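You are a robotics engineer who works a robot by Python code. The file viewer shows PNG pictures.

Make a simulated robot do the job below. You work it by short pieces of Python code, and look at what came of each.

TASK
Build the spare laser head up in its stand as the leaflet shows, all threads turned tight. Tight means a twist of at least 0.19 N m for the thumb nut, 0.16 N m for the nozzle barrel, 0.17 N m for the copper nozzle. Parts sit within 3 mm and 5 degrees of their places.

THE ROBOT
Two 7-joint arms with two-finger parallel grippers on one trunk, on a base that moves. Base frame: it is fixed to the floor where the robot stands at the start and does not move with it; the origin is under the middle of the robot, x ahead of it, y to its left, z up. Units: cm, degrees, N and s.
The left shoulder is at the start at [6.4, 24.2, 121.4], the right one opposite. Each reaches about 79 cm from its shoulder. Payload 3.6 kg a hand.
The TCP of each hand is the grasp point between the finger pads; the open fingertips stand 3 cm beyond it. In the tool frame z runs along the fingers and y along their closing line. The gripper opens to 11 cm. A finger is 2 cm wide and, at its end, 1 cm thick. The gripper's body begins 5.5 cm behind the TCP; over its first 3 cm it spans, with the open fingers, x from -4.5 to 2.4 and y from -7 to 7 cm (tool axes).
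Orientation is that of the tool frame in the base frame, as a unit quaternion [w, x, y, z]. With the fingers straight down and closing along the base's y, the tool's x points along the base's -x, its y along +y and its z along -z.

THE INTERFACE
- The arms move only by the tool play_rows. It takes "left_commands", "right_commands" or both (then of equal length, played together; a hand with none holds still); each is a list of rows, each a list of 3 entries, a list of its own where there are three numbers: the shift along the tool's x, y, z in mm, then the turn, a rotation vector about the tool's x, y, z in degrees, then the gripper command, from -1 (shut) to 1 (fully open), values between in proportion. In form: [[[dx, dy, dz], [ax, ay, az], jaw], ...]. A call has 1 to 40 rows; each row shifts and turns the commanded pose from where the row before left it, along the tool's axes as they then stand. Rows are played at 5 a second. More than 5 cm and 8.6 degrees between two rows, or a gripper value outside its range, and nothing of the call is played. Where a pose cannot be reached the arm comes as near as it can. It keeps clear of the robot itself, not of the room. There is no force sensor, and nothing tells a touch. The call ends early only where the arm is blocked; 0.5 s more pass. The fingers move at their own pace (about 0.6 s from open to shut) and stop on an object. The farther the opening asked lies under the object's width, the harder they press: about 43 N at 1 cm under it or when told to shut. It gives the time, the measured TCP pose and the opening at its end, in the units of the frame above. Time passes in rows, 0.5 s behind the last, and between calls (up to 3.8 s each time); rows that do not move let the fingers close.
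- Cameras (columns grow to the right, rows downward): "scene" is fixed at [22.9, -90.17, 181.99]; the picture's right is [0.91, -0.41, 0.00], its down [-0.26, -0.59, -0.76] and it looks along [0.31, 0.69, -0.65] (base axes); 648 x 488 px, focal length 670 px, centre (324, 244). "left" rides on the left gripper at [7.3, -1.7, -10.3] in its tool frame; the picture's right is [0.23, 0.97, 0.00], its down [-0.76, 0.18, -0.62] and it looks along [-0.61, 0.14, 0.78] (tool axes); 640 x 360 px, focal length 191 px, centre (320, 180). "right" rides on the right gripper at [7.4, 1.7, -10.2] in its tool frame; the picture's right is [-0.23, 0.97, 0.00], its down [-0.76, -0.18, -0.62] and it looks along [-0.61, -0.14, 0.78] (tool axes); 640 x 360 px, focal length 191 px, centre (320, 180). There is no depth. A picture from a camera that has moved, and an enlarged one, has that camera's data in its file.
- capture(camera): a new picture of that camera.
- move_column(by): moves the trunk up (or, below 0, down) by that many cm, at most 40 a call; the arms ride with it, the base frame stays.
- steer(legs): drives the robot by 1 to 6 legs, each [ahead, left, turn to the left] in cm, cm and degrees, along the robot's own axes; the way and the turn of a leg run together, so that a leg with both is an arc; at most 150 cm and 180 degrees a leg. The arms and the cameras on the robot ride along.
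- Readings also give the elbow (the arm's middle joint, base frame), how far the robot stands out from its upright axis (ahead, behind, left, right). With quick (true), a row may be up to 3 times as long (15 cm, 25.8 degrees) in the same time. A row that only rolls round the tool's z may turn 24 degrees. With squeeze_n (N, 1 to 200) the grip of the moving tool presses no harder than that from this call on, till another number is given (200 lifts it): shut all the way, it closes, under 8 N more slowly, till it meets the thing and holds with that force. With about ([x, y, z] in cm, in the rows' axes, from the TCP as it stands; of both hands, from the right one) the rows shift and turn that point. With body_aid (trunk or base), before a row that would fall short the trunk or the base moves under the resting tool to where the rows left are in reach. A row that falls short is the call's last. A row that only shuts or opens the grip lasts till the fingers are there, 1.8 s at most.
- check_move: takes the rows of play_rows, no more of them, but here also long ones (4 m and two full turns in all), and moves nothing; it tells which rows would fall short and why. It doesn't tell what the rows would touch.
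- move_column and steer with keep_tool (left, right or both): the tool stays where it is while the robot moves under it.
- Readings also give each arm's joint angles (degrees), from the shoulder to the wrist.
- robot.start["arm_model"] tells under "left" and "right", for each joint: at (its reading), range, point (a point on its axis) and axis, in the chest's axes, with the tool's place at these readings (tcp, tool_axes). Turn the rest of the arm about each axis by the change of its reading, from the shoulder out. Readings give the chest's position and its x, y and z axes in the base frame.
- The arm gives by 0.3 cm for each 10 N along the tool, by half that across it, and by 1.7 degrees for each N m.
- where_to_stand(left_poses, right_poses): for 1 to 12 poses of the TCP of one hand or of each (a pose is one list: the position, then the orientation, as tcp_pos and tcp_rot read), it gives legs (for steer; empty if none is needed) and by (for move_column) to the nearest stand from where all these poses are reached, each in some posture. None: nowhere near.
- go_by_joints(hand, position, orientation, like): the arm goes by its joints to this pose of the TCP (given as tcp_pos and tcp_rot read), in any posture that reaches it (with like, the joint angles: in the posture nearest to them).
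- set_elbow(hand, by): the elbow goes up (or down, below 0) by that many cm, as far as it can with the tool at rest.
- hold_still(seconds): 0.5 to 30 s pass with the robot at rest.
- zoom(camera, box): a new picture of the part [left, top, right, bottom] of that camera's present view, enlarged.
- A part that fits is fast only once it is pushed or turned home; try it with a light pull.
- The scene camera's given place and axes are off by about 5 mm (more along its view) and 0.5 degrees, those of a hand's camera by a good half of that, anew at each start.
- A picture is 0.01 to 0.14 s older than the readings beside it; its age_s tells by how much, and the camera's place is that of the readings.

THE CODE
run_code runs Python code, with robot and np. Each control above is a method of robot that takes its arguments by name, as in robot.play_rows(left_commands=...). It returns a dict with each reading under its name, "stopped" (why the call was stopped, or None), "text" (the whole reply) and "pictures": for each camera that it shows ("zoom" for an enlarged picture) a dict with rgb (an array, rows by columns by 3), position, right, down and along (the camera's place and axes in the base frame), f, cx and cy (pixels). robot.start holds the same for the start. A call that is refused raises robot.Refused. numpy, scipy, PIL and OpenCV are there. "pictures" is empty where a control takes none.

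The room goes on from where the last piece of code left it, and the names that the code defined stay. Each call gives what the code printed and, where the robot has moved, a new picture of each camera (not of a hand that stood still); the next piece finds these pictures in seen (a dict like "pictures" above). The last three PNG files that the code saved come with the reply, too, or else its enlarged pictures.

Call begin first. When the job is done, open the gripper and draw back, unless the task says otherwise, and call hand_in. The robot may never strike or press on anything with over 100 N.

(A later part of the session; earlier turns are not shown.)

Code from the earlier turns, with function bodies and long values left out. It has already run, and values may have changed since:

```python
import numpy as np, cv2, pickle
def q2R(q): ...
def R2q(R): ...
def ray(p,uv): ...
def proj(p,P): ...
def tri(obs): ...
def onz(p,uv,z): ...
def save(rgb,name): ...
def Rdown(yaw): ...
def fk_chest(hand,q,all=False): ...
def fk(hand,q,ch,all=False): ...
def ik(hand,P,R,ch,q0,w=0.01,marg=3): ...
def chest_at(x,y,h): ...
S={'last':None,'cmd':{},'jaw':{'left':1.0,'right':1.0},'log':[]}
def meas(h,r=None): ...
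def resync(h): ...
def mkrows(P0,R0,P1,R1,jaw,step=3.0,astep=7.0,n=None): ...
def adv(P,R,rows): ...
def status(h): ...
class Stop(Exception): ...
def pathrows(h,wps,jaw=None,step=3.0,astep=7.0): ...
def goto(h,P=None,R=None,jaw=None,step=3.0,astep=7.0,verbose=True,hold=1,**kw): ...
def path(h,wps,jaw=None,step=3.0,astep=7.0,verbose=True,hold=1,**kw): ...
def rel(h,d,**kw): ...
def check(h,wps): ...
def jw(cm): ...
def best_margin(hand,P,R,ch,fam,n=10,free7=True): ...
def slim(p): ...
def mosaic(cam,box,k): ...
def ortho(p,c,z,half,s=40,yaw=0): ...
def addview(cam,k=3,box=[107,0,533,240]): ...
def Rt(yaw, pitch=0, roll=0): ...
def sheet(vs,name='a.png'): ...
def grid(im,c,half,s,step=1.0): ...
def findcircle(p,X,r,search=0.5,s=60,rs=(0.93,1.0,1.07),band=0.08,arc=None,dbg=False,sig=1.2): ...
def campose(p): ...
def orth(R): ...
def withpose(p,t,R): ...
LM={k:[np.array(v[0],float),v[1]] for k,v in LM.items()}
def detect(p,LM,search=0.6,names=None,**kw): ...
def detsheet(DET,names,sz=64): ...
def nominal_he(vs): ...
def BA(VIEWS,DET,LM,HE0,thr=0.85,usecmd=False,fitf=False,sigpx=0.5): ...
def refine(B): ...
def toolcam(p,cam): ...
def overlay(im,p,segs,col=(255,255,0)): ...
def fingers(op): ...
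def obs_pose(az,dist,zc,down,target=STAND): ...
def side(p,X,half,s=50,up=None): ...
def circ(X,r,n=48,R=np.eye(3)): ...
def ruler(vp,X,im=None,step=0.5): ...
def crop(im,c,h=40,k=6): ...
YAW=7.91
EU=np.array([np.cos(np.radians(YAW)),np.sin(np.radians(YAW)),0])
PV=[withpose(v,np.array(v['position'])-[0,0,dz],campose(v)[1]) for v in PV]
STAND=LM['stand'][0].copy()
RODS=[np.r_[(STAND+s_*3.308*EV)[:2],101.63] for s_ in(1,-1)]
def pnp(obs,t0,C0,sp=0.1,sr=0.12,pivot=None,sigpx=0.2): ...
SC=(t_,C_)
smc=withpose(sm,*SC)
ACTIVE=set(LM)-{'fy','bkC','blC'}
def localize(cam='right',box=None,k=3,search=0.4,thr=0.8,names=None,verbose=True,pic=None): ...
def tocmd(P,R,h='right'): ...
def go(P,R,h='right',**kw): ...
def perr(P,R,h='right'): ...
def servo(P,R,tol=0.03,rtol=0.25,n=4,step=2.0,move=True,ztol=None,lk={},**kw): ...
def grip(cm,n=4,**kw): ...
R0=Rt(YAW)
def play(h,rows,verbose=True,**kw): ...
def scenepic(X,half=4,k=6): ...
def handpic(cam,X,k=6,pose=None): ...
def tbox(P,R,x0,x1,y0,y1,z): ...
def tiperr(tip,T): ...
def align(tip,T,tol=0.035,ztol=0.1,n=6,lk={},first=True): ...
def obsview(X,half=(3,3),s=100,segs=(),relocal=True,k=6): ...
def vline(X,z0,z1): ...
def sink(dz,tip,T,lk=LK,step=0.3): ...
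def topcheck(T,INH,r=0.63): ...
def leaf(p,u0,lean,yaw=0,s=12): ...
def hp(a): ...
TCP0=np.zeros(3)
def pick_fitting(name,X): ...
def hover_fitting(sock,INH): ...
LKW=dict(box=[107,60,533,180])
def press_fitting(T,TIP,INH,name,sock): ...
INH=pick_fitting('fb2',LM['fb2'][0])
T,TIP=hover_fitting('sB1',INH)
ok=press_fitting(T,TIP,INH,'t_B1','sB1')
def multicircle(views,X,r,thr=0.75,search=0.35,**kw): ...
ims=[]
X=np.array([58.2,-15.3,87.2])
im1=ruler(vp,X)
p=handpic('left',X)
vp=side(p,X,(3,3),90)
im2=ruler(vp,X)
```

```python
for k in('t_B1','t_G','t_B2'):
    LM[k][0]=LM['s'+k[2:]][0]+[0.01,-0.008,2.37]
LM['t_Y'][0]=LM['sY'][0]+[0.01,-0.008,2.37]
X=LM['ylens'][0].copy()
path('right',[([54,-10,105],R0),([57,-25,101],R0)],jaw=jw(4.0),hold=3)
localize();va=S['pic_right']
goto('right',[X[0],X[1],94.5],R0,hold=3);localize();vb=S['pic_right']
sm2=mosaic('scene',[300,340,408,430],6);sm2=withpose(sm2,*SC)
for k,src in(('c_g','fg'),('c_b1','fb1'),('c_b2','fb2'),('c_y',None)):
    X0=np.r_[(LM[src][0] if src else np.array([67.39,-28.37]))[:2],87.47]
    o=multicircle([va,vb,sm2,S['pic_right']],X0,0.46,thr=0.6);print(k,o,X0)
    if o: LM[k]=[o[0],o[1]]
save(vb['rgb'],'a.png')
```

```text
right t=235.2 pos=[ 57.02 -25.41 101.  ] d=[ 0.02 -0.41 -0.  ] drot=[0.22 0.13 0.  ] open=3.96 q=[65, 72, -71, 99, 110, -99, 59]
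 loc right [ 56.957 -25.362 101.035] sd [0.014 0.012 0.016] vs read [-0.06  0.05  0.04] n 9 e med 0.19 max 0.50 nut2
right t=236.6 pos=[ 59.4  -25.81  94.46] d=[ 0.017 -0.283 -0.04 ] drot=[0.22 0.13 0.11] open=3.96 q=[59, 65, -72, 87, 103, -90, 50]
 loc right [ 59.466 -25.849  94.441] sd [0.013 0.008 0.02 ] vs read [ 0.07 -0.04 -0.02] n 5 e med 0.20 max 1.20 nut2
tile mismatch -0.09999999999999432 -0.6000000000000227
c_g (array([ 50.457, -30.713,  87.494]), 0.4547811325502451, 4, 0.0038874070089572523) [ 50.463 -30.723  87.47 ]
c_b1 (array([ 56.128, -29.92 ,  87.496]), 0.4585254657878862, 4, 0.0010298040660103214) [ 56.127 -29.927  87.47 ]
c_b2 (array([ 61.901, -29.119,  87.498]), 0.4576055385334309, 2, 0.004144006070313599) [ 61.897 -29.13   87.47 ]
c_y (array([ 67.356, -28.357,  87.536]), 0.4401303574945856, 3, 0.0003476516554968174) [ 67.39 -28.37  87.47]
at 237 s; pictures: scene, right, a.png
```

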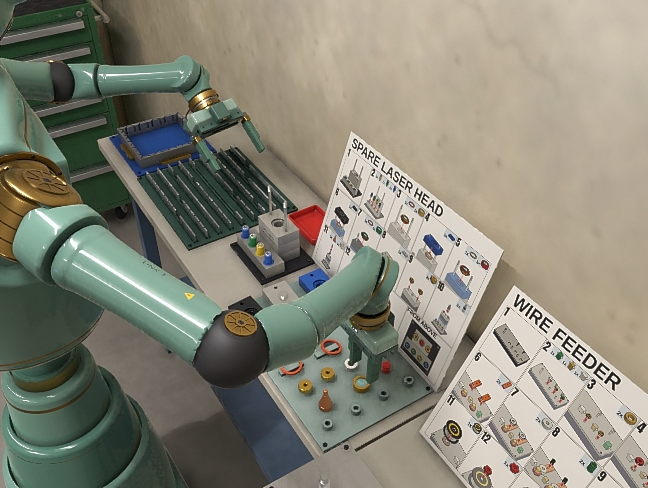

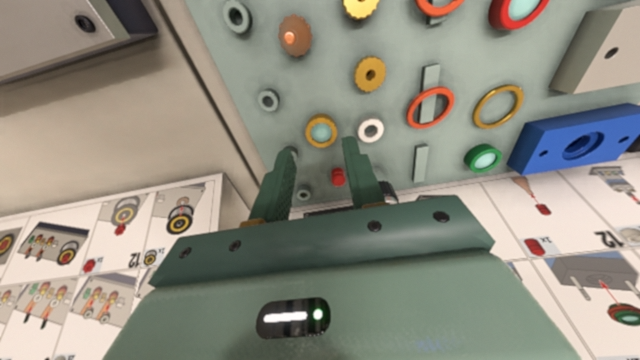

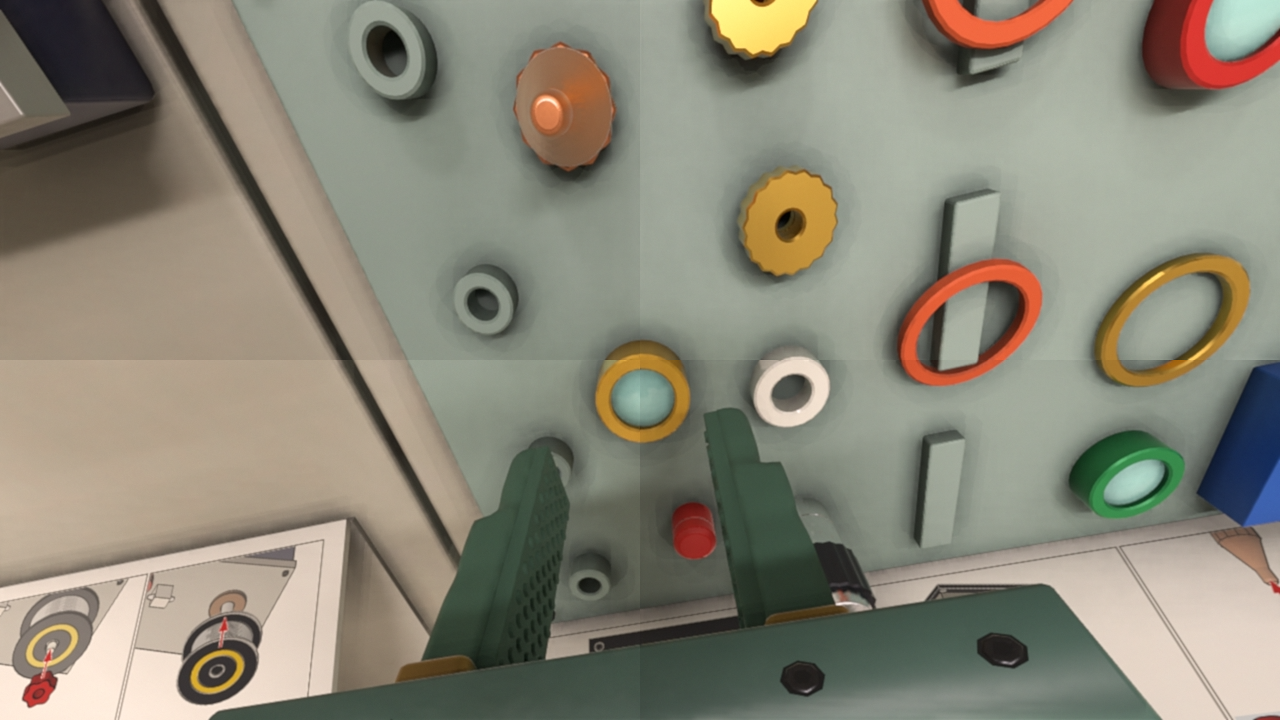

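```python
LM['c_y']=[np.array([67.39,-28.36,87.496]),0.457]
ACTIVE|={'c_g','c_b1','c_b2','c_y'};ACTIVE-={'nut2'}
FT=3.05
def pick_round(name,X,r,ztip,opening,sq,R=None,rin=None,lift=4):
    R=R0 if R is None else R
    X=np.array(X,float);Z=ztip+FT
    goto('right',tocmd([X[0],X[1],Z+2.3],R)[0],R,jaw=jw(opening),step=1.5,hold=3,verbose=False)
    P,Rr=localize();d=findcircle(handpic('right',X),X,r,0.4);print('found',d['C'],d['r'],d['inl']);assert d['inl']>0.6
    X=d['C'];ACTIVE.discard(name)
    align(TCP0,[X[0],X[1],Z+2.0],tol=0.1,first=False,ztol=0.3)
    rel('right',[0,0,-(S['true_right'][0][2]-Z-0.1)],step=0.7,hold=3,verbose=False)
    align(TCP0,[X[0],X[1],Z],tol=0.06,n=4,ztol=0.07)
    grip(None,7,squeeze_n=sq);P,Rr=localize()
    p=handpic('right',X);d=findcircle(p,X,r,0.3,dbg=True);INH=Rr.T@(d['C']-P);print('in hand',INH,d['r'],d['inl'])
    rel('right',[0,0,1.5],step=0.5,hold=0,verbose=False);rel('right',[0,0,lift-1.5],hold=2)
    P,Rr=localize();p=handpic('right',P+Rr@INH);d=findcircle(p,P+Rr@INH,r,0.3,dbg=True);INH=Rr.T@(d['C']-P);print('in hand',INH,d['r'],d['inl'])
    save(p['rgb'],'a.png');save(d['im'],'b.png')
    return INH
INH=pick_round('ylens',LM['ylens'][0],1.5,87.0,3.8,15)
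```

```text
loc right [ 59.38  -25.468  92.358] sd [0.006 0.008 0.006] vs read [ 0.15 -0.12 -0.07] n 5 e med 0.06 max 0.11 c_y
found [ 59.385 -25.53   87.73 ] 1.4985257850470894 1.0
  tip err [-0.005  0.061  0.308]
  tip err [-0.014 -0.035  0.063]
 loc right [ 59.305 -25.539  90.114] sd [0.006 0.006 0.007] vs read [-0.02 -0.04 -0.03] n 3 e med 0.06 max 0.06 c_b1
  tip err [-0.08  -0.009  0.064]
  tip err [-0.034 -0.009  0.016]
right t=242.9 pos=[ 59.34 -25.41  90.07] d=[-0.046 -0.153 -0.005] drot=[0.21 0.24 0.  ] open=2.89 q=[55, 61, -72, 82, 99, -84, 46]
 loc right [ 59.398 -25.51   90.094] sd [0.006 0.006 0.008] vs read [ 0.06 -0.1   0.02] n 3 e med 0.06 max 0.06 c_g
in hand [-0.02  -0.013  2.364] 1.5061394299040713 0.8333333333333334
right t=244.6 pos=[ 59.42 -25.51  94.09] d=[ 0.034 -0.253  0.015] drot=[0.11 0.12 0.  ] open=2.89 q=[58, 64, -72, 87, 102, -90, 50]
 loc right [ 59.434 -25.572  94.023] sd [0.01  0.008 0.009] vs read [ 0.01 -0.06 -0.07] n 5 e med 0.16 max 0.52 glens
in hand [-0.021 -0.017  2.364] 1.5066877234415692 0.7916666666666666
at 245 s; pictures: scene, right, a.png, b.png
```

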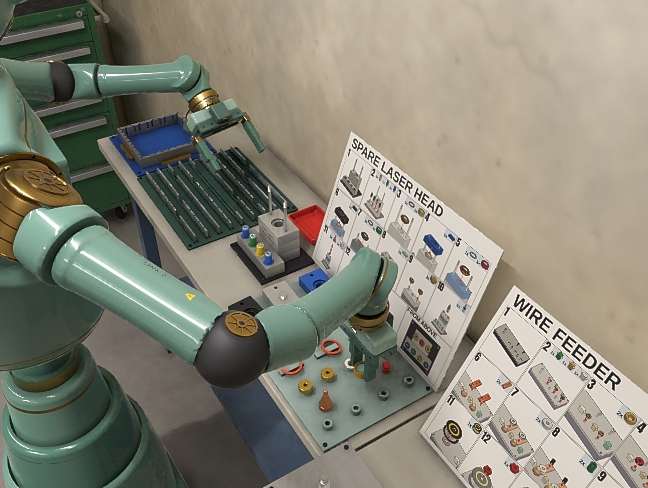

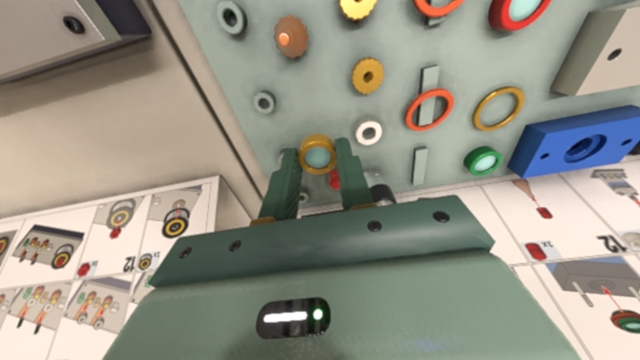

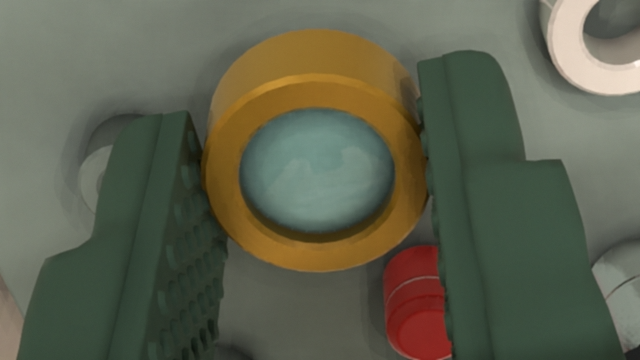

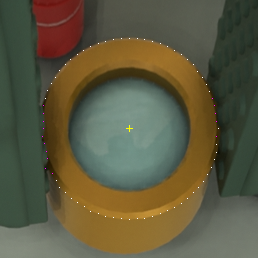

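```python
R90=Rt(YAW+90)
TIP=INH+[0,0,1.41]
ACTIVE.add('t_Y')
def to_stand(R,z):
    c=S['cmd']['right'][0]
    path('right',[([min(c[0],60),c[1],101],None),([56,-6,107.5],R),([57,6,108],R),([STAND[0],STAND[1],108],R)],hold=3)
    localize();align(TCP0,[STAND[0],STAND[1],107.5],tol=0.1,ztol=1,first=False)
    rel('right',[0,0,z-S['true_right'][0][2]],step=1.5,hold=3)
to_stand(R90,99.5)
localize();print({k:round(d['inl'],2) for k,d in S['pic_right']['det'].items()})
save(S['pic_right']['rgb'],'a.png')
```

```text
right t=250.3 pos=[ 59.78  14.99 108.25] d=[-0.005 -0.162  0.25 ] drot=[0.08 0.09 0.04] open=2.89 q=[81, 10, -74, 72, 117, -122, 14]
 loc right [ 59.826  15.083 108.309] sd [0.023 0.025 0.033] vs read [0.05 0.09 0.06] n 4 e med 0.33 max 0.34 t_B2
  tip err [ 0.042 -0.069  0.809]
right t=252.2 pos=[59.71 14.92 99.32] d=[-0.075 -0.232  0.129] drot=[-0.01  0.16 -0.04] open=2.89 q=[71, 9, -74, 69, 102, -114, 6]
 loc right [59.79  14.955 99.421] sd [0.014 0.014 0.026] vs read [0.08 0.04 0.1 ] n 3 e med 0.27 max 0.65 t_Y
{'stand': 0.51, 't_B2': 1.0, 't_Y': 0.93, 't_G': 0.88, 't_B1': 0.79}
at 252 s; pictures: scene, right, a.png
```

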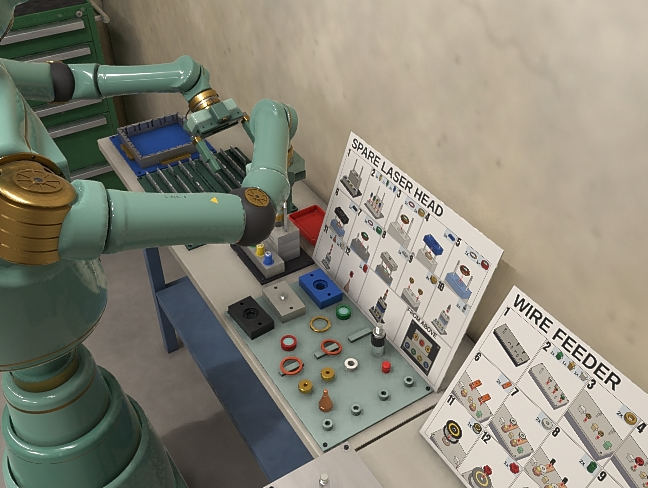

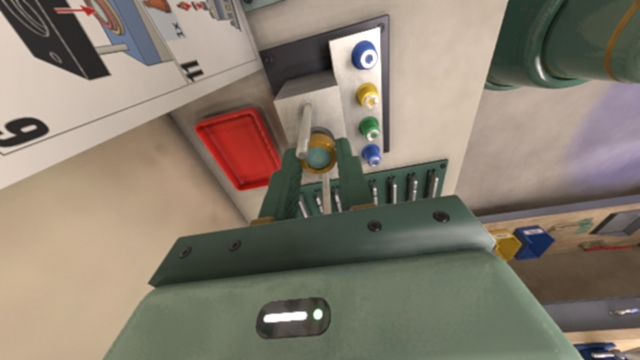

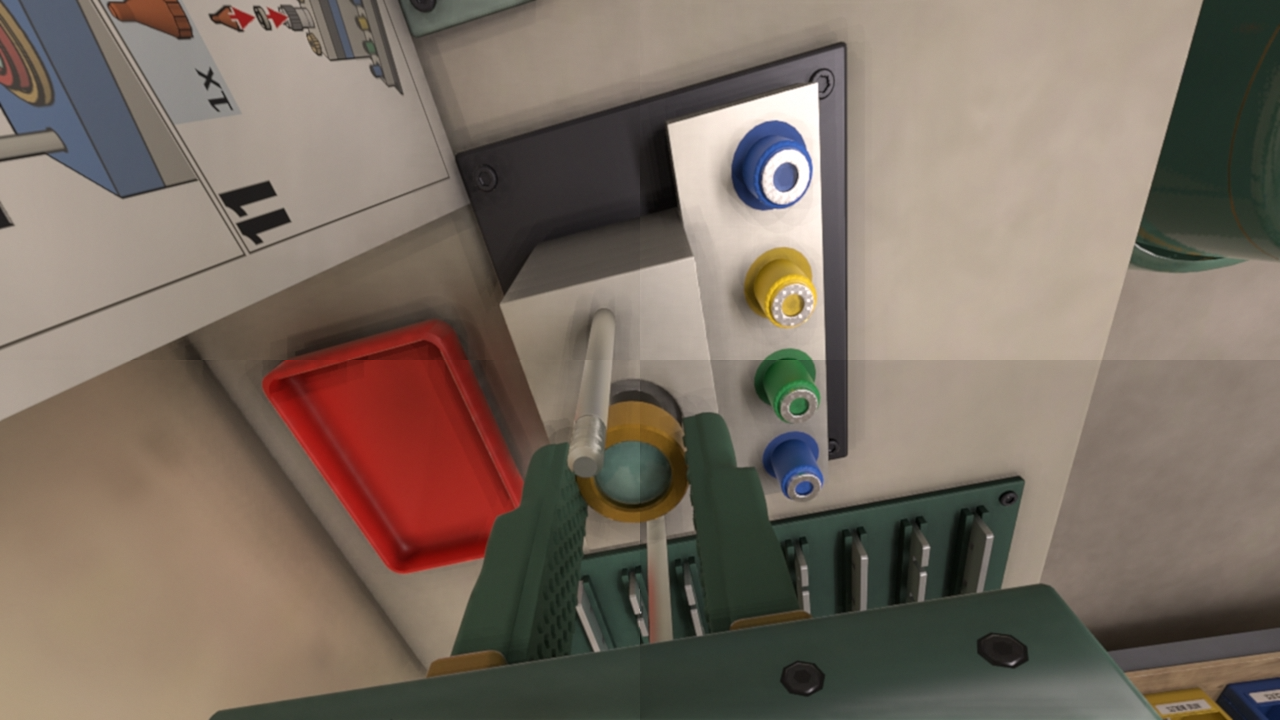

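```python
for i,k in enumerate(('rodL','rodR')):
    o=multicircle([PV[j] for j in (13,14,15,16,17,18)]+[S['pic_right']],RODS[i],0.21,thr=0.7,search=0.15,band=0.04);print(k,o,RODS[i])
d=findcircle(handpic('right',RODS[1]),RODS[1],0.21,0.15,band=0.04,dbg=True);print(d['C']-RODS[1],d['r'],d['inl']);save(cv2.resize(d['im'],None,fx=4,fy=4),'c.png')
LK9=dict(box=[213,0,426,240],thr=0.7)
align(TIP,STAND+[0,0,0.3],lk=LK9,tol=0.03)
def rodsegs(z0=94): return [vline(Rd+s_*0.3*EU,z0,101.5) for Rd in RODS for s_ in(1,-1)]
vp=obsview(STAND+[0,0,1],(3.2,2.2),120,[circ(STAND,1.543)]+rodsegs()+[circ(STAND+[0,0,0.3+1.41],1.5)])
save(vp['im'],'a.png');p=handpic('right',STAND+[0,0,1]);save(overlay(p['rgb'],p,[circ(STAND,1.543)]),'b.png')
```

```text
rodL (array([ 59.34 ,  18.428, 101.64 ]), 0.20013090757848087, 5, 0.014317090485132794) [ 59.329  18.428 101.63 ]
rodR (array([ 60.262,  11.873, 101.62 ]), 0.2010672826235086, 6, 0.009428742729654459) [ 60.24   11.875 101.63 ]
[0.044 0.001 0.   ] 0.20240543357895355 0.9444444444444444
 loc right [59.776 14.96  99.4  ] sd [0.014 0.013 0.025] vs read [0.07 0.04 0.08] n 4 e med 0.22 max 0.95 t_B2
  tip err [-0.006 -0.169  1.298]
  tip err [-0.062  0.038  0.041]
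  tip err [ 0.061  0.005 -0.007]
  tip err [-0.03  -0.027 -0.064]
  tip err [ 0.105 -0.007 -0.091]
  tip err [ 0.09   0.003 -0.079]
 loc left [ 56.323  32.304 103.294] sd [0.021 0.063 0.039] vs read [-0.09  0.07 -0.15] n 5 e med 0.28 max 0.49 grL
at 257 s; pictures: scene, right, c.png, a.png, b.png
```

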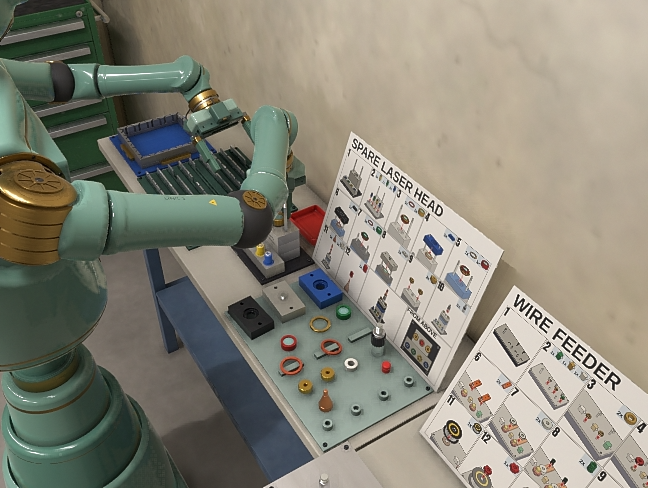

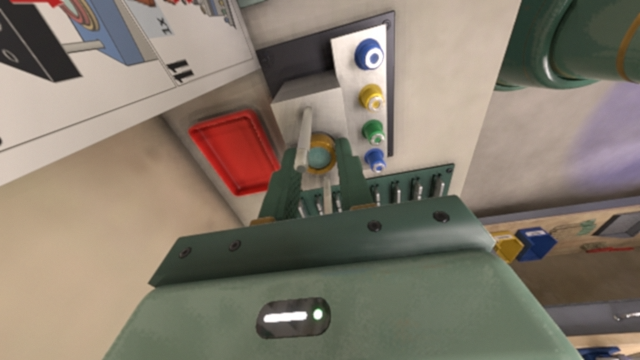

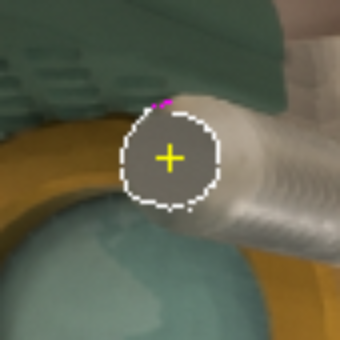

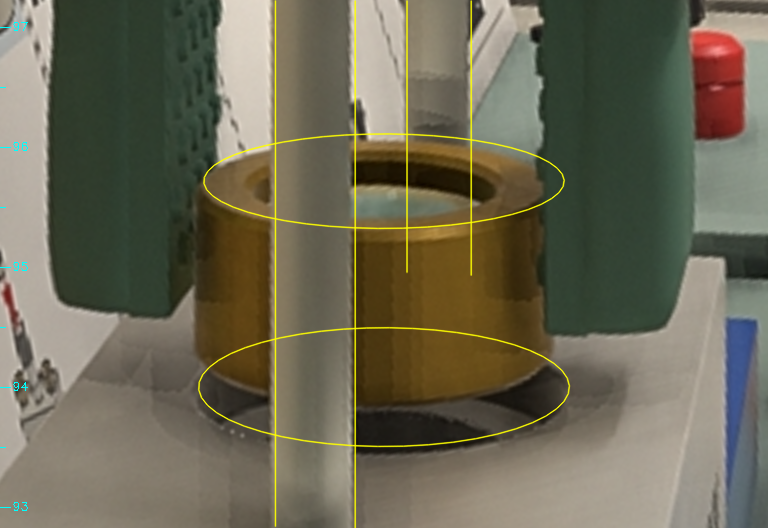

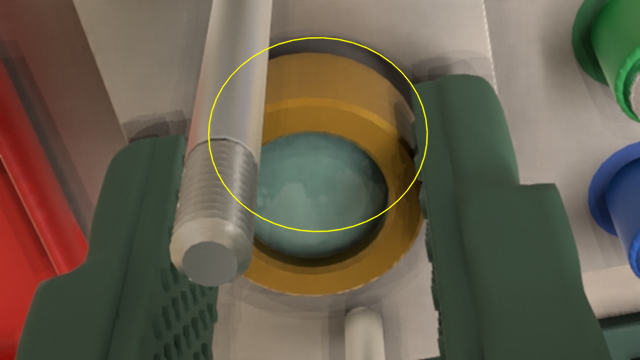

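```python
LM['rodL']=[np.array([59.338,18.428,101.635]),0.2];LM['rodR']=[np.array([60.256,11.874,101.625]),0.2];ACTIVE|={'rodL','rodR'}
RODS=[LM['rodL'][0],LM['rodR'][0]];STAND=np.array([59.795,15.151,94.028])
rel('right',[0,0,0.5],hold=3)
P0_,_=localize(**LK9);c0=S['cmd']['right'][0].copy()
for dx in [-0.025]*8+[0.025]*8:
    rel('right',[dx,0,0],hold=2,verbose=False);P,R=localize(verbose=False,**LK9)
    print((S['cmd']['right'][0]-c0).round(3),(P-P0_).round(3),(meas('right')[0]-P).round(2),S['last']['chest position'],S['last']['right_joint angles'])
```

```text
right t=257.8 pos=[59.88 15.09 98.38] d=[ 0.07  -0.205 -0.029] drot=[ 0.08  0.09 -0.04] open=2.89 q=[70, 8, -74, 68, 101, -113, 4]
 loc right [59.744 15.137 98.475] sd [0.004 0.011 0.021] vs read [-0.14  0.05  0.09] n 4 e med 0.24 max 0.70 t_B2
[-0.025  0.     0.   ] [-0.01   0.001 -0.006] [ 0.14 -0.05 -0.1 ] [10.48, 10.2, 129.55] [70.3, 8.1, -73.7, 67.6, 100.6, -112.6, 4.4]
[-0.05  0.    0.  ] [ 0.001 -0.079  0.05 ] [-0.07 -0.07 -0.04] [10.48, 10.2, 129.55] [70.3, 8.2, -73.7, 67.8, 100.7, -112.7, 4.4]
[-0.075  0.     0.   ] [ 0.002 -0.077  0.05 ] [-0.07 -0.07 -0.04] [10.48, 10.2, 129.55] [70.3, 8.2, -73.7, 67.7, 100.7, -112.7, 4.4]
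[-0.1  0.   0. ] [-0.035 -0.02   0.106] [ 0.09 -0.1  -0.08] [10.48, 10.21, 129.55] [70.4, 8.1, -73.7, 67.8, 100.8, -112.7, 4.6]
[-0.125  0.     0.   ] [-0.031 -0.014  0.094] [ 0.1  -0.1  -0.07] [10.49, 10.2, 129.55] [70.4, 8.1, -73.7, 67.8, 100.8, -112.7, 4.6]
[-0.15  0.    0.  ] [-0.038 -0.088  0.044] [ 0.   -0.07 -0.13] [10.48, 10.2, 129.55] [70.3, 8.2, -73.7, 67.9, 100.7, -112.7, 4.5]
[-0.175  0.     0.   ] [-0.033 -0.09   0.045] [-0.   -0.08 -0.13] [10.48, 10.2, 129.55] [70.3, 8.2, -73.7, 67.9, 100.7, -112.7, 4.5]
[-0.2  0.   0. ] [-0.037 -0.091  0.06 ] [ 0.   -0.07 -0.13] [10.48, 10.2, 129.55] [70.3, 8.2, -73.7, 67.9, 100.7, -112.7, 4.5]
[-0.175  0.     0.   ] [-0.124 -0.121 -0.011] [-0.1  -0.04 -0.12] [10.49, 10.21, 129.55] [70.2, 8.4, -73.7, 68.2, 100.7, -112.7, 4.7]
[-0.15  0.    0.  ] [-0.119 -0.036  0.091] [ 0.14 -0.04 -0.07] [10.49, 10.2, 129.55] [70.3, 8.2, -73.7, 68.0, 100.8, -112.7, 4.7]
[-0.125  0.     0.   ] [-0.118 -0.036  0.1  ] [ 0.13 -0.04 -0.07] [10.48, 10.2, 129.55] [70.3, 8.2, -73.7, 68.0, 100.8, -112.7, 4.7]
[-0.1  0.   0. ] [-0.045 -0.008  0.119] [ 0.11 -0.05 -0.04] [10.48, 10.2, 129.55] [70.4, 8.2, -73.7, 67.9, 100.8, -112.8, 4.6]
[-0.075  0.     0.   ] [-0.048 -0.006  0.117] [ 0.1  -0.04 -0.05] [10.48, 10.2, 129.55] [70.4, 8.2, -73.7, 67.9, 100.8, -112.8, 4.7]
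[-0.05  0.    0.  ] [ 0.113 -0.019  0.153] [0.05 0.   0.01] [10.49, 10.2, 129.55] [70.5, 8.1, -73.6, 67.5, 100.8, -112.7, 4.4]
[-0.025  0.     0.   ] [ 0.091 -0.093  0.095] [ 0.02 -0.05 -0.03] [10.49, 10.2, 129.55] [70.4, 8.2, -73.6, 67.6, 100.7, -112.7, 4.3]
[0. 0. 0.] [ 0.088 -0.092  0.072] [ 0.02 -0.07 -0.01] [10.48, 10.2, 129.55] [70.4, 8.2, -73.6, 67.6, 100.7, -112.7, 4.3]
at 269 s; pictures: scene, right, 745_zoom.png, 747_zoom.png, 748_zoom.png
```

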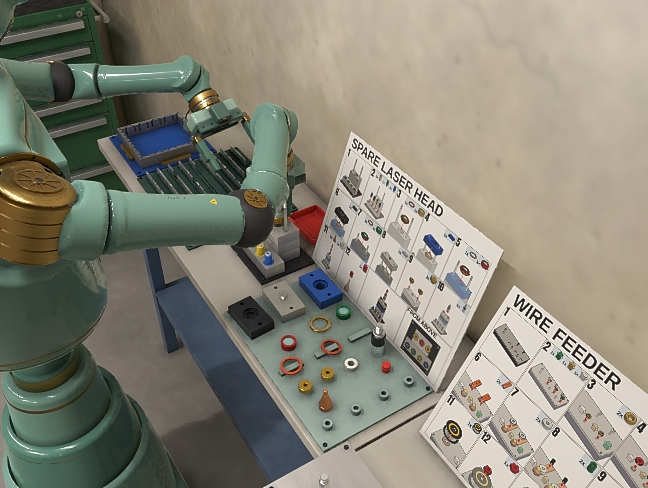

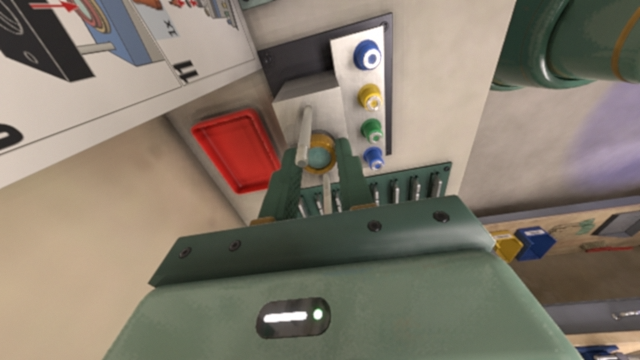

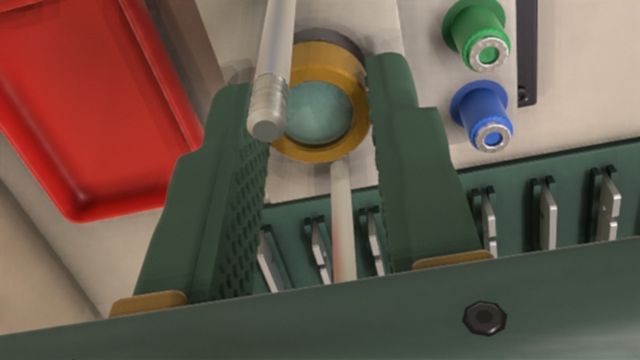

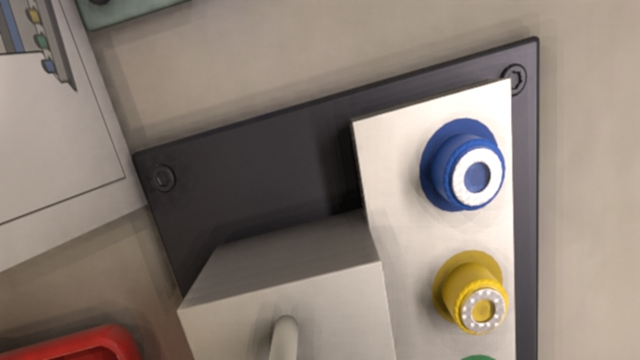

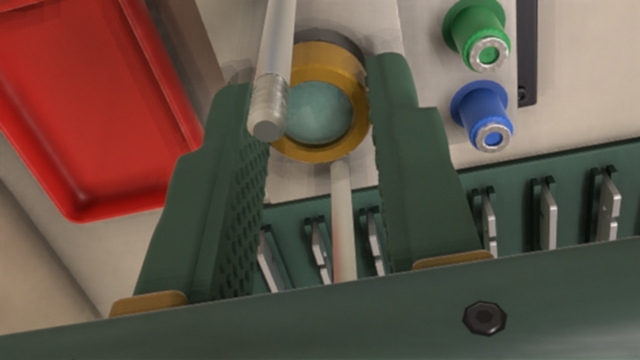

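```python
lib11=r'''
def land(tip,T,hs=(0.7,0.5,0.3),enter=0.14,tries=6,lk={},tol=0.06):
    """T is the mouth. Returns the mean offset (tip - command) once the tip is below the mouth."""
    T=np.array(T,float);offs=[]
    def sample():
        localize(verbose=False,**lk);P,R=S['true_right'];return P+R@tip-S['cmd']['right'][0],tiperr(tip,T)
    o,e=sample();offs.append(o)
    for h in hs:
        goto('right',T+[0,0,h]-np.mean(offs,0),hold=3,verbose=False,step=0.5)
        o,e=sample();offs.append(o);print('  h',h,'err',e)
        if len(offs)==2 and np.linalg.norm(o-offs[0])>0.15: offs=offs[1:]
    om=np.mean(offs,0);c=T-[0,0,enter]-om
    for i in range(tries):
        goto('right',c,hold=3,verbose=False,step=0.15);o,e=sample();print('  try',i,'err',e,'lag',(o-om).round(2))
        if e[2]<-0.06 and np.linalg.norm(e[:2])<tol*1.5: return om
        if np.linalg.norm(e[:2])>tol*0.7:
            d=-e[:2];n=np.linalg.norm(d);c=c+np.r_[d/n*max(n*0.8,0.06),0]
        elif (o-om)[2]<0.2: c=c-[0,0,0.07]
        else: break
    raise Stop('did not enter')
def seat(tip,T,om,depth,extra=0.1,lk={}):
    """lower to depth below the mouth, and extra further as a light press"""
    T=np.array(T,float)
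    for h in (depth-0.1,depth+extra):
        goto('right',T-[0,0,h]-om,hold=3,verbose=False,step=0.15);localize(verbose=False,**lk);P,R=S['true_right']
        print('  seat',round(h,2),'err',tiperr(tip,T),'lag',(P+R@tip-S['cmd']['right'][0]-om).round(2))
'''
open('lib11.py','w').write(lib11);exec(lib11)
om=land(TIP,STAND,lk=LK9)
seat(TIP,STAND,om,0.48,0.08,lk=LK9)
vp=obsview(STAND+[0,0,1],(3.2,2.2),120,[circ(STAND,1.543)]+rodsegs()+[circ(STAND+[0,0,-0.48+1.41],1.5)])
save(vp['im'],'a.png');p=handpic('right',STAND+[0,0,1]);save(overlay(p['rgb'],p,[circ(STAND+[0,0,0.93],1.5)]),'b.png')
```

```text
h 0.7 err [0.032 0.074 0.689]
  h 0.5 err [-0.035  0.035  0.541]
  h 0.3 err [0.006 0.053 0.284]
  try 0 err [ 0.029  0.143 -0.218] lag [ 0.03  0.14 -0.08]
  try 1 err [-0.012 -0.013 -0.217] lag [ 0.01  0.1  -0.08]
  seat 0.38 err [ 0.007  0.067 -0.462] lag [ 0.01  0.07 -0.08]
  seat 0.56 err [ 0.014  0.07  -0.472] lag [0.01 0.07 0.09]
 loc left [ 56.329  32.266 103.297] sd [0.021 0.062 0.038] vs read [-0.09  0.06 -0.13] n 5 e med 0.22 max 0.63 grL
at 276 s; pictures: scene, right, a.png, b.png
```

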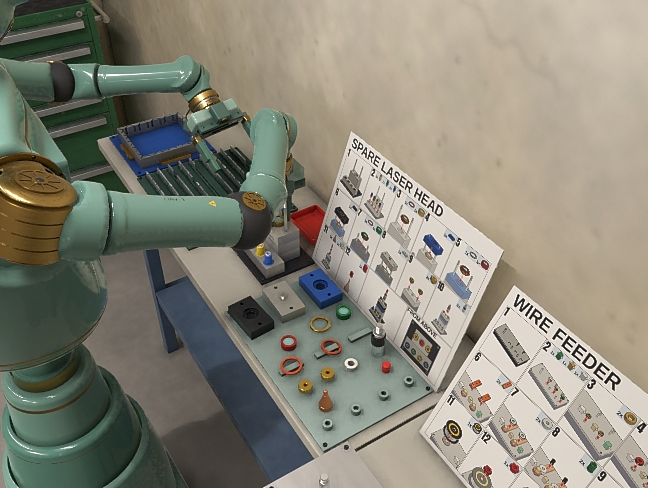

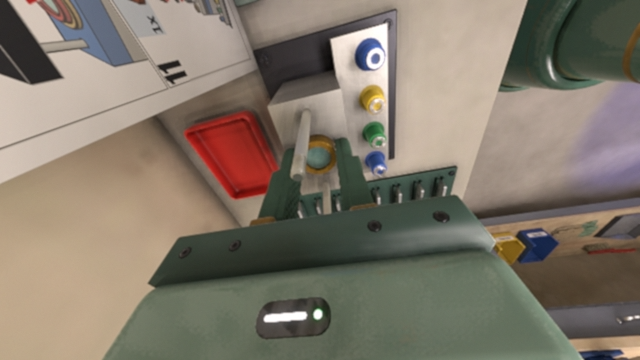

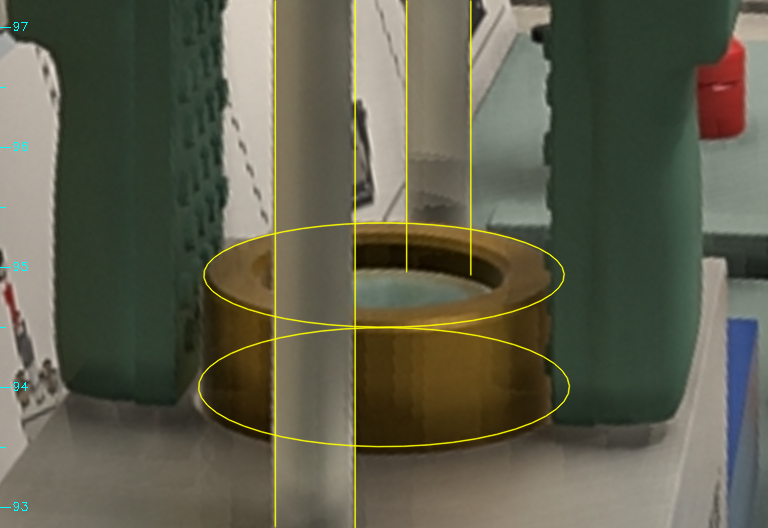

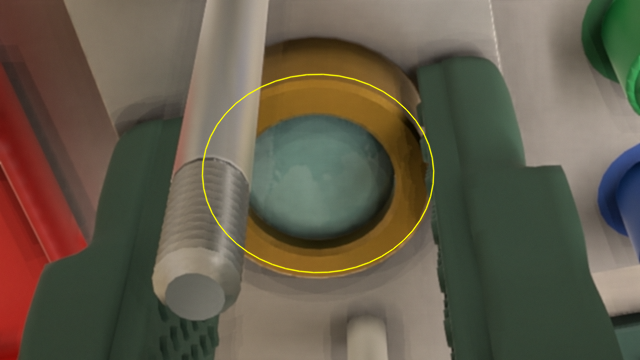

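```python
sink(0.2,TIP,STAND,lk=LK9);sink(-0.3,TIP,STAND,lk=LK9)
grip(3.9,5);rel('right',[0,0,2],step=0.7,verbose=False,hold=2)
localize(**LK9)
p=handpic('right',STAND+[0,0,1]);d=findcircle(p,STAND+[0,0,0.93],1.5,0.3);print(d['C']-STAND,d['r'],d['inl'])
vp=obsview(STAND+[0,0,1],(3.2,2.2),120,[circ(STAND+[0,0,-0.48+1.41],1.5)])
save(vp['im'],'a.png');save(p['rgb'],'b.png')
rel('right',[0,0,108-S['true_right'][0][2]],step=2)
```

```text
sink 0.2 tip [-0.004  0.079 -0.583] lag [ 0.008 -0.107  0.316] open 2.89
  sink -0.3 tip [-0.005  0.038 -0.442] lag [ 0.017 -0.151  0.157] open 2.89
right t=279.4 pos=[59.7  15.14 97.27] d=[-0.064 -0.174  0.067] drot=[-0.01  0.16  0.04] open=3.88 q=[69, 8, -74, 66, 99, -111, 3]
 loc right [59.724 15.131 99.314] sd [0.004 0.01  0.021] vs read [0.11 0.01 0.06] n 5 e med 0.42 max 13.66 stand
[-0.015 -0.035  0.93 ] 1.493543195092291 0.75
 loc left [ 56.337  32.286 103.327] sd [0.023 0.062 0.041] vs read [-0.07  0.06 -0.11] n 4 e med 0.18 max 1.04 grL
right t=281.9 pos=[ 59.75  15.17 107.92] d=[-0.014 -0.144  0.03 ] drot=[ 0.16  0.01 -0.04] open=3.88 q=[81, 10, -74, 72, 116, -123, 14]
at 282 s; pictures: scene, right, a.png, b.png
```

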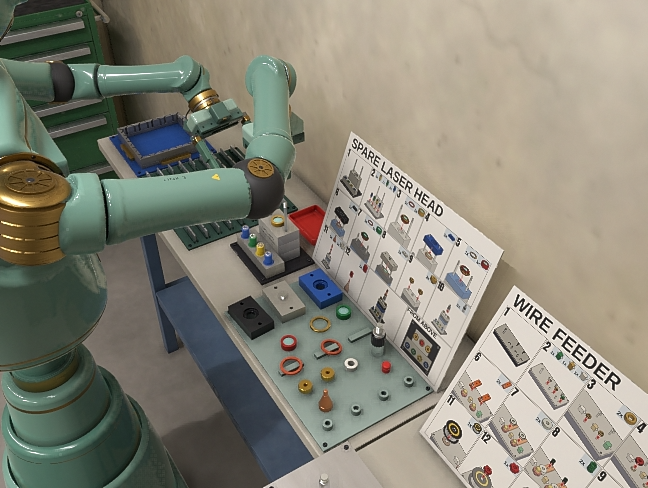

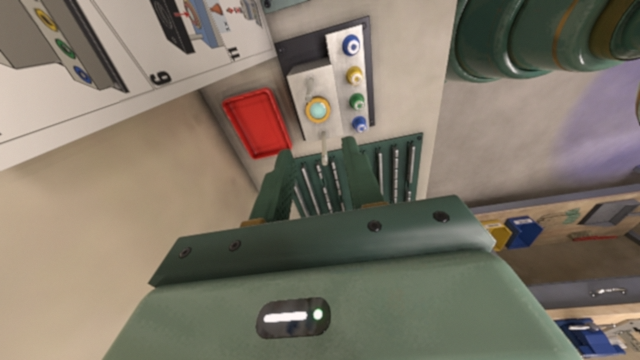

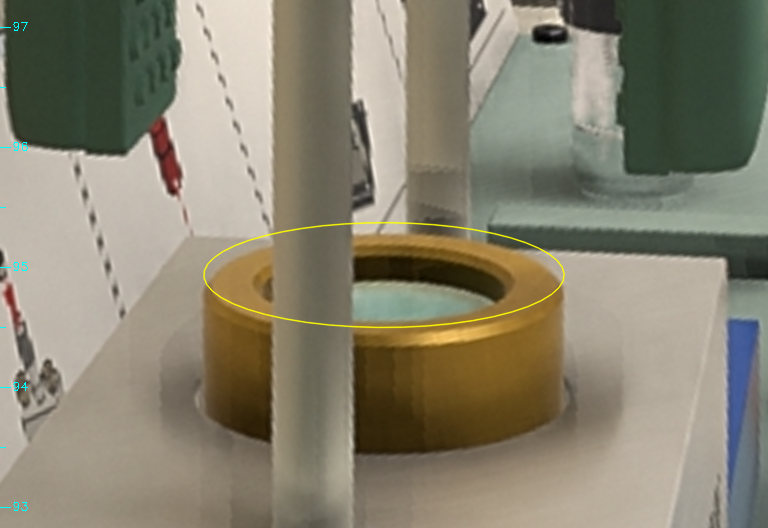

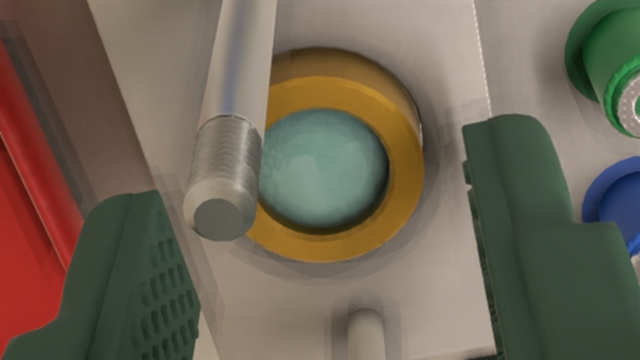

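```python
ACTIVE.discard('stand')
def to_tray(X,z=97,opening=4.0):
    path('right',[([57,6,108],None),([55,-6,106],R0),([min(X[0],60),X[1],100],R0),([X[0],X[1],z],R0)],jaw=jw(opening),hold=3)
    localize()
to_tray(LM['or1'][0],opening=5)
INH=pick_round('or1',LM['or1'][0],2.005,87.08,4.9,15)
sp=scenepic(S['true_right'][0]-[0,0,3]);save(sp['rgb'],'c.png')
```

```text
right t=287.3 pos=[ 49.73 -17.01  97.11] d=[ 0.18 -0.16  0.11] drot=[-0.13  0.22  0.11] open=4.99 q=[66, 70, -84, 118, 99, -92, 78]
 loc right [ 49.515 -17.071  97.181] sd [0.01  0.009 0.006] vs read [-0.21 -0.06  0.07] n 8 e med 0.17 max 0.30 rlens
 loc right [ 49.5   -16.782  92.394] sd [0.006 0.009 0.005] vs read [-0.03 -0.08 -0.1 ] n 5 e med 0.14 max 0.23 grR
found [ 49.561 -16.846  87.585] 2.0093429496021065 0.8055555555555556
  tip err [-0.061  0.064  0.264]
 loc right [ 49.502 -16.796  90.168] sd [0.005 0.019 0.007] vs read [-0.03 -0.1  -0.04] n 2 e med 0.01 max 0.01 c_g
  tip err [-0.059  0.05   0.038]
  tip err [ 0.025 -0.086  0.002]
  tip err [-0.03  -0.045  0.061]
right t=294.4 pos=[ 49.55 -16.86  90.2 ] d=[-0.081 -0.224  0.155] drot=[-0.02  0.23  0.  ] open=3.84 q=[58, 66, -86, 110, 89, -82, 74]
 loc right [ 49.545 -16.84   90.163] sd [0.005 0.01  0.006] vs read [-0.    0.02 -0.04] n 3 e med 0.11 max 0.37 rlens
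in hand [-0.014 -0.025  2.578] 2.0161662920056793 0.7638888888888888
right t=296.2 pos=[ 49.6  -16.78  94.18] d=[-0.031 -0.144  0.135] drot=[-0.02  0.23  0.  ] open=3.84 q=[62, 68, -85, 115, 94, -87, 76]
 loc right [ 49.554 -16.867  94.139] sd [0.007 0.008 0.006] vs read [-0.05 -0.09 -0.04] n 7 e med 0.20 max 0.32 rlens
in hand [-0.013 -0.029  2.578] 2.0152128972686874 0.6666666666666666
at 296 s; pictures: scene, right, a.png, b.png, c.png
```

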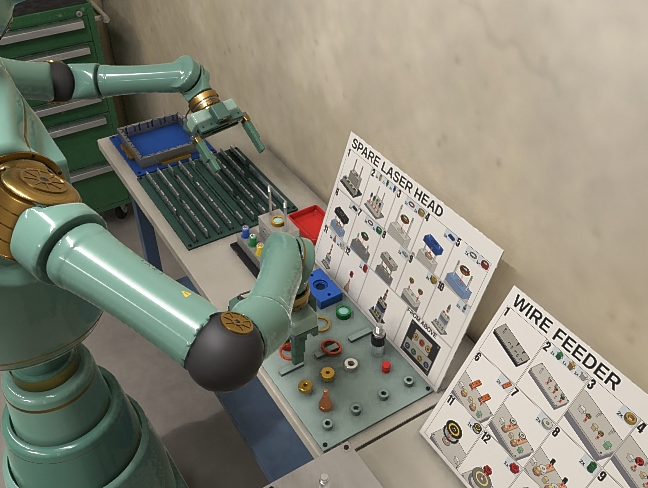

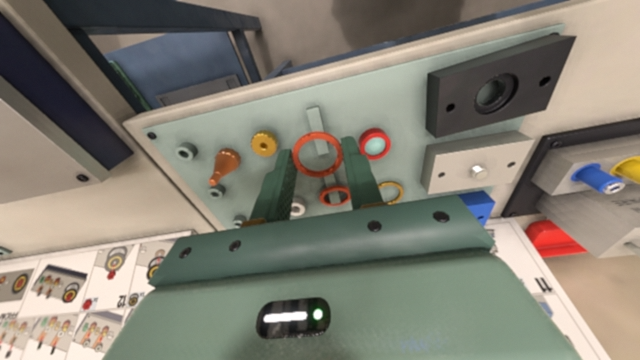

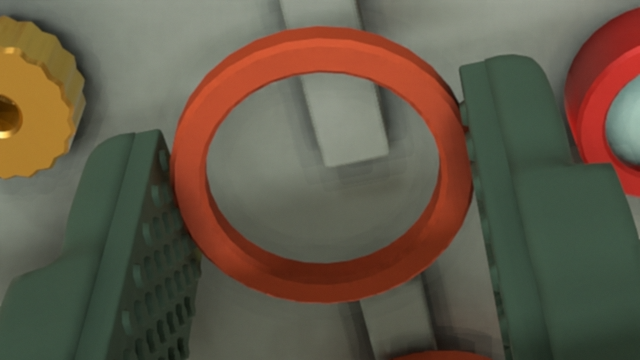

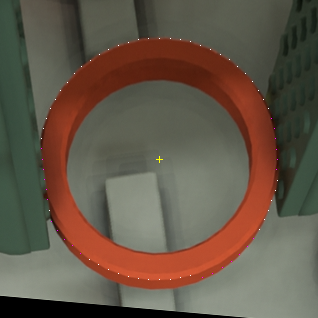

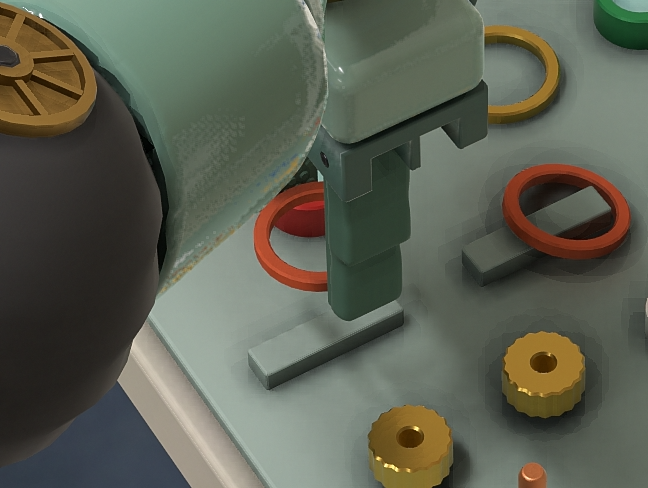

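```python
TIP=INH+[0,0,0.42]
to_stand(R90,102.0)
localize(**LK9)
LT=STAND+[0,0,0.9]
d=findcircle(handpic('right',LT),LT,1.5,0.3,dbg=True);print(d['C']-STAND,d['r'],d['inl']);save(d['im'],'c.png')
align(TIP,LT+[0,0,0.6],lk=LK9,tol=0.05,ztol=0.2,n=3,first=False)
vp=obsview(STAND+[0,0,1],(3.2,2.2),120,rodsegs()+[circ(LT,1.5),circ(S['true_right'][0]+S['true_right'][1]@INH,2.0)])
save(vp['im'],'a.png');p=handpic('right',STAND+[0,0,1]);save(overlay(p['rgb'],p,[circ(LT,1.5)]),'b.png')
```

```text
right t=302.0 pos=[ 59.65  15.01 107.89] d=[-0.145 -0.141 -0.11 ] drot=[0.15 0.17 0.12] open=3.84 q=[84, 11, -79, 73, 118, -117, 12]
 loc right [ 59.731  14.998 108.028] sd [0.026 0.025 0.035] vs read [ 0.08 -0.01  0.14] n 3 e med 0.21 max 0.67 t_Y
  tip err [-0.064 -0.153  0.528]
  tip err [0.084 0.02  0.094]
right t=304.4 pos=[ 59.83  15.15 102.09] d=[-0.029 -0.154  0.213] drot=[0.15 0.17 0.12] open=3.84 q=[77, 10, -80, 70, 109, -111, 6]
 loc right [ 59.809  15.188 102.138] sd [0.004 0.007 0.013] vs read [-0.02  0.04  0.05] n 6 e med 0.31 max 0.69 t_Y
[-0.    -0.018  0.9  ] 1.497472980666888 0.75
  tip err [0.034 0.066 3.612]
  tip err [ 0.066 -0.064 -0.088]
  tip err [ 0.02   0.018 -0.029]
 loc left [ 56.321  32.296 103.296] sd [0.021 0.063 0.039] vs read [-0.09  0.07 -0.14] n 5 e med 0.34 max 0.56 grL
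at 307 s; pictures: scene, right, c.png, a.png, b.png
```

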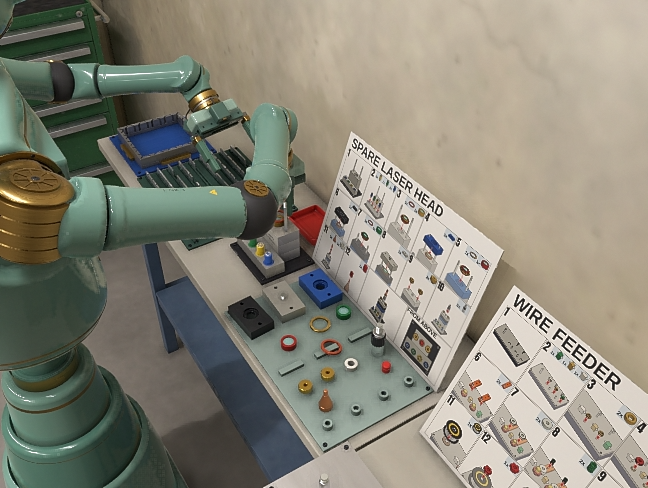

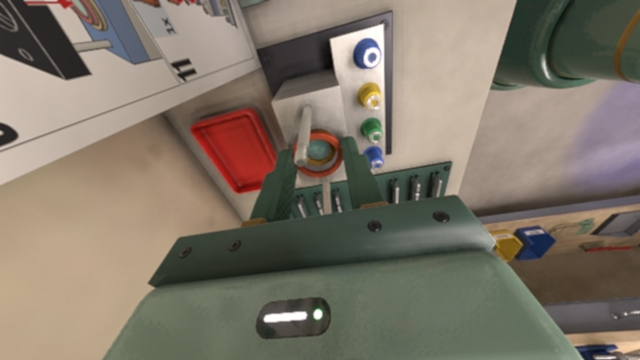

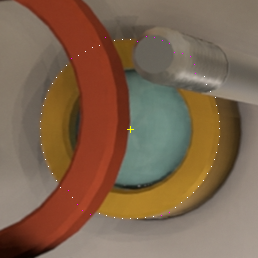

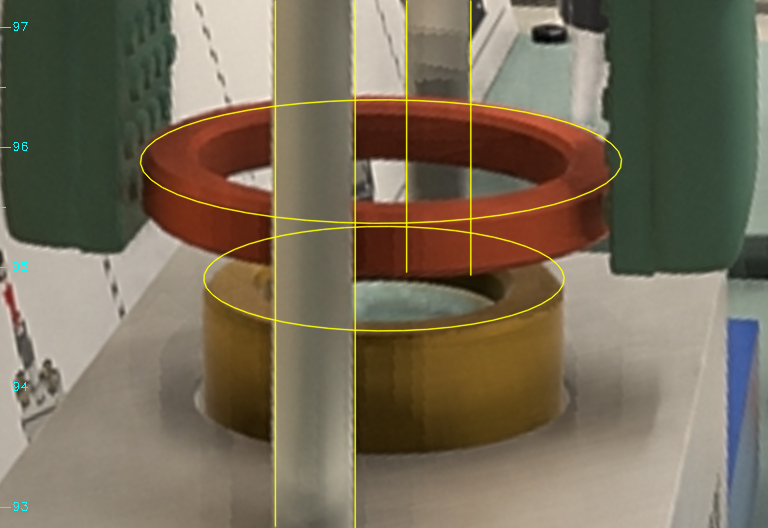

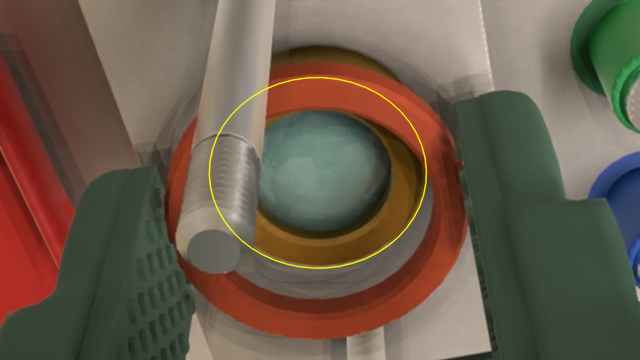

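```python
om=land(TIP,LT,hs=(0.45,0.3,0.15),enter=0.2,lk=LK9,tol=0.08)
def ringview(base,lensz,name='a.png'):
    P,R=S['true_right'];vp=obsview(base+[0,0,1],(3.2,2.2),120,[circ(base+[0,0,lensz],1.5),circ(P+R@INH,2.0)])
    p=handpic('right',base+[0,0,1]);im=overlay(p['rgb'],p,[circ(P+R@INH,2.0)])
    save(np.hstack([vp['im'],np.pad(im,((0,vp['im'].shape[0]-360),(0,0),(0,0)))]),name)
ringview(STAND,0.9)
```

```text
h 0.45 err [-0.018 -0.006  0.481]
  h 0.3 err [0.044 0.019 0.34 ]
  h 0.15 err [ 0.053 -0.06   0.186]
  try 0 err [-0.005 -0.074 -0.228] lag [-0.01 -0.07 -0.03]
 loc left [ 56.321  32.312 103.292] sd [0.02  0.063 0.039] vs read [-0.09  0.07 -0.14] n 5 e med 0.22 max 0.49 grL
at 311 s; pictures: scene, right, a.png
```

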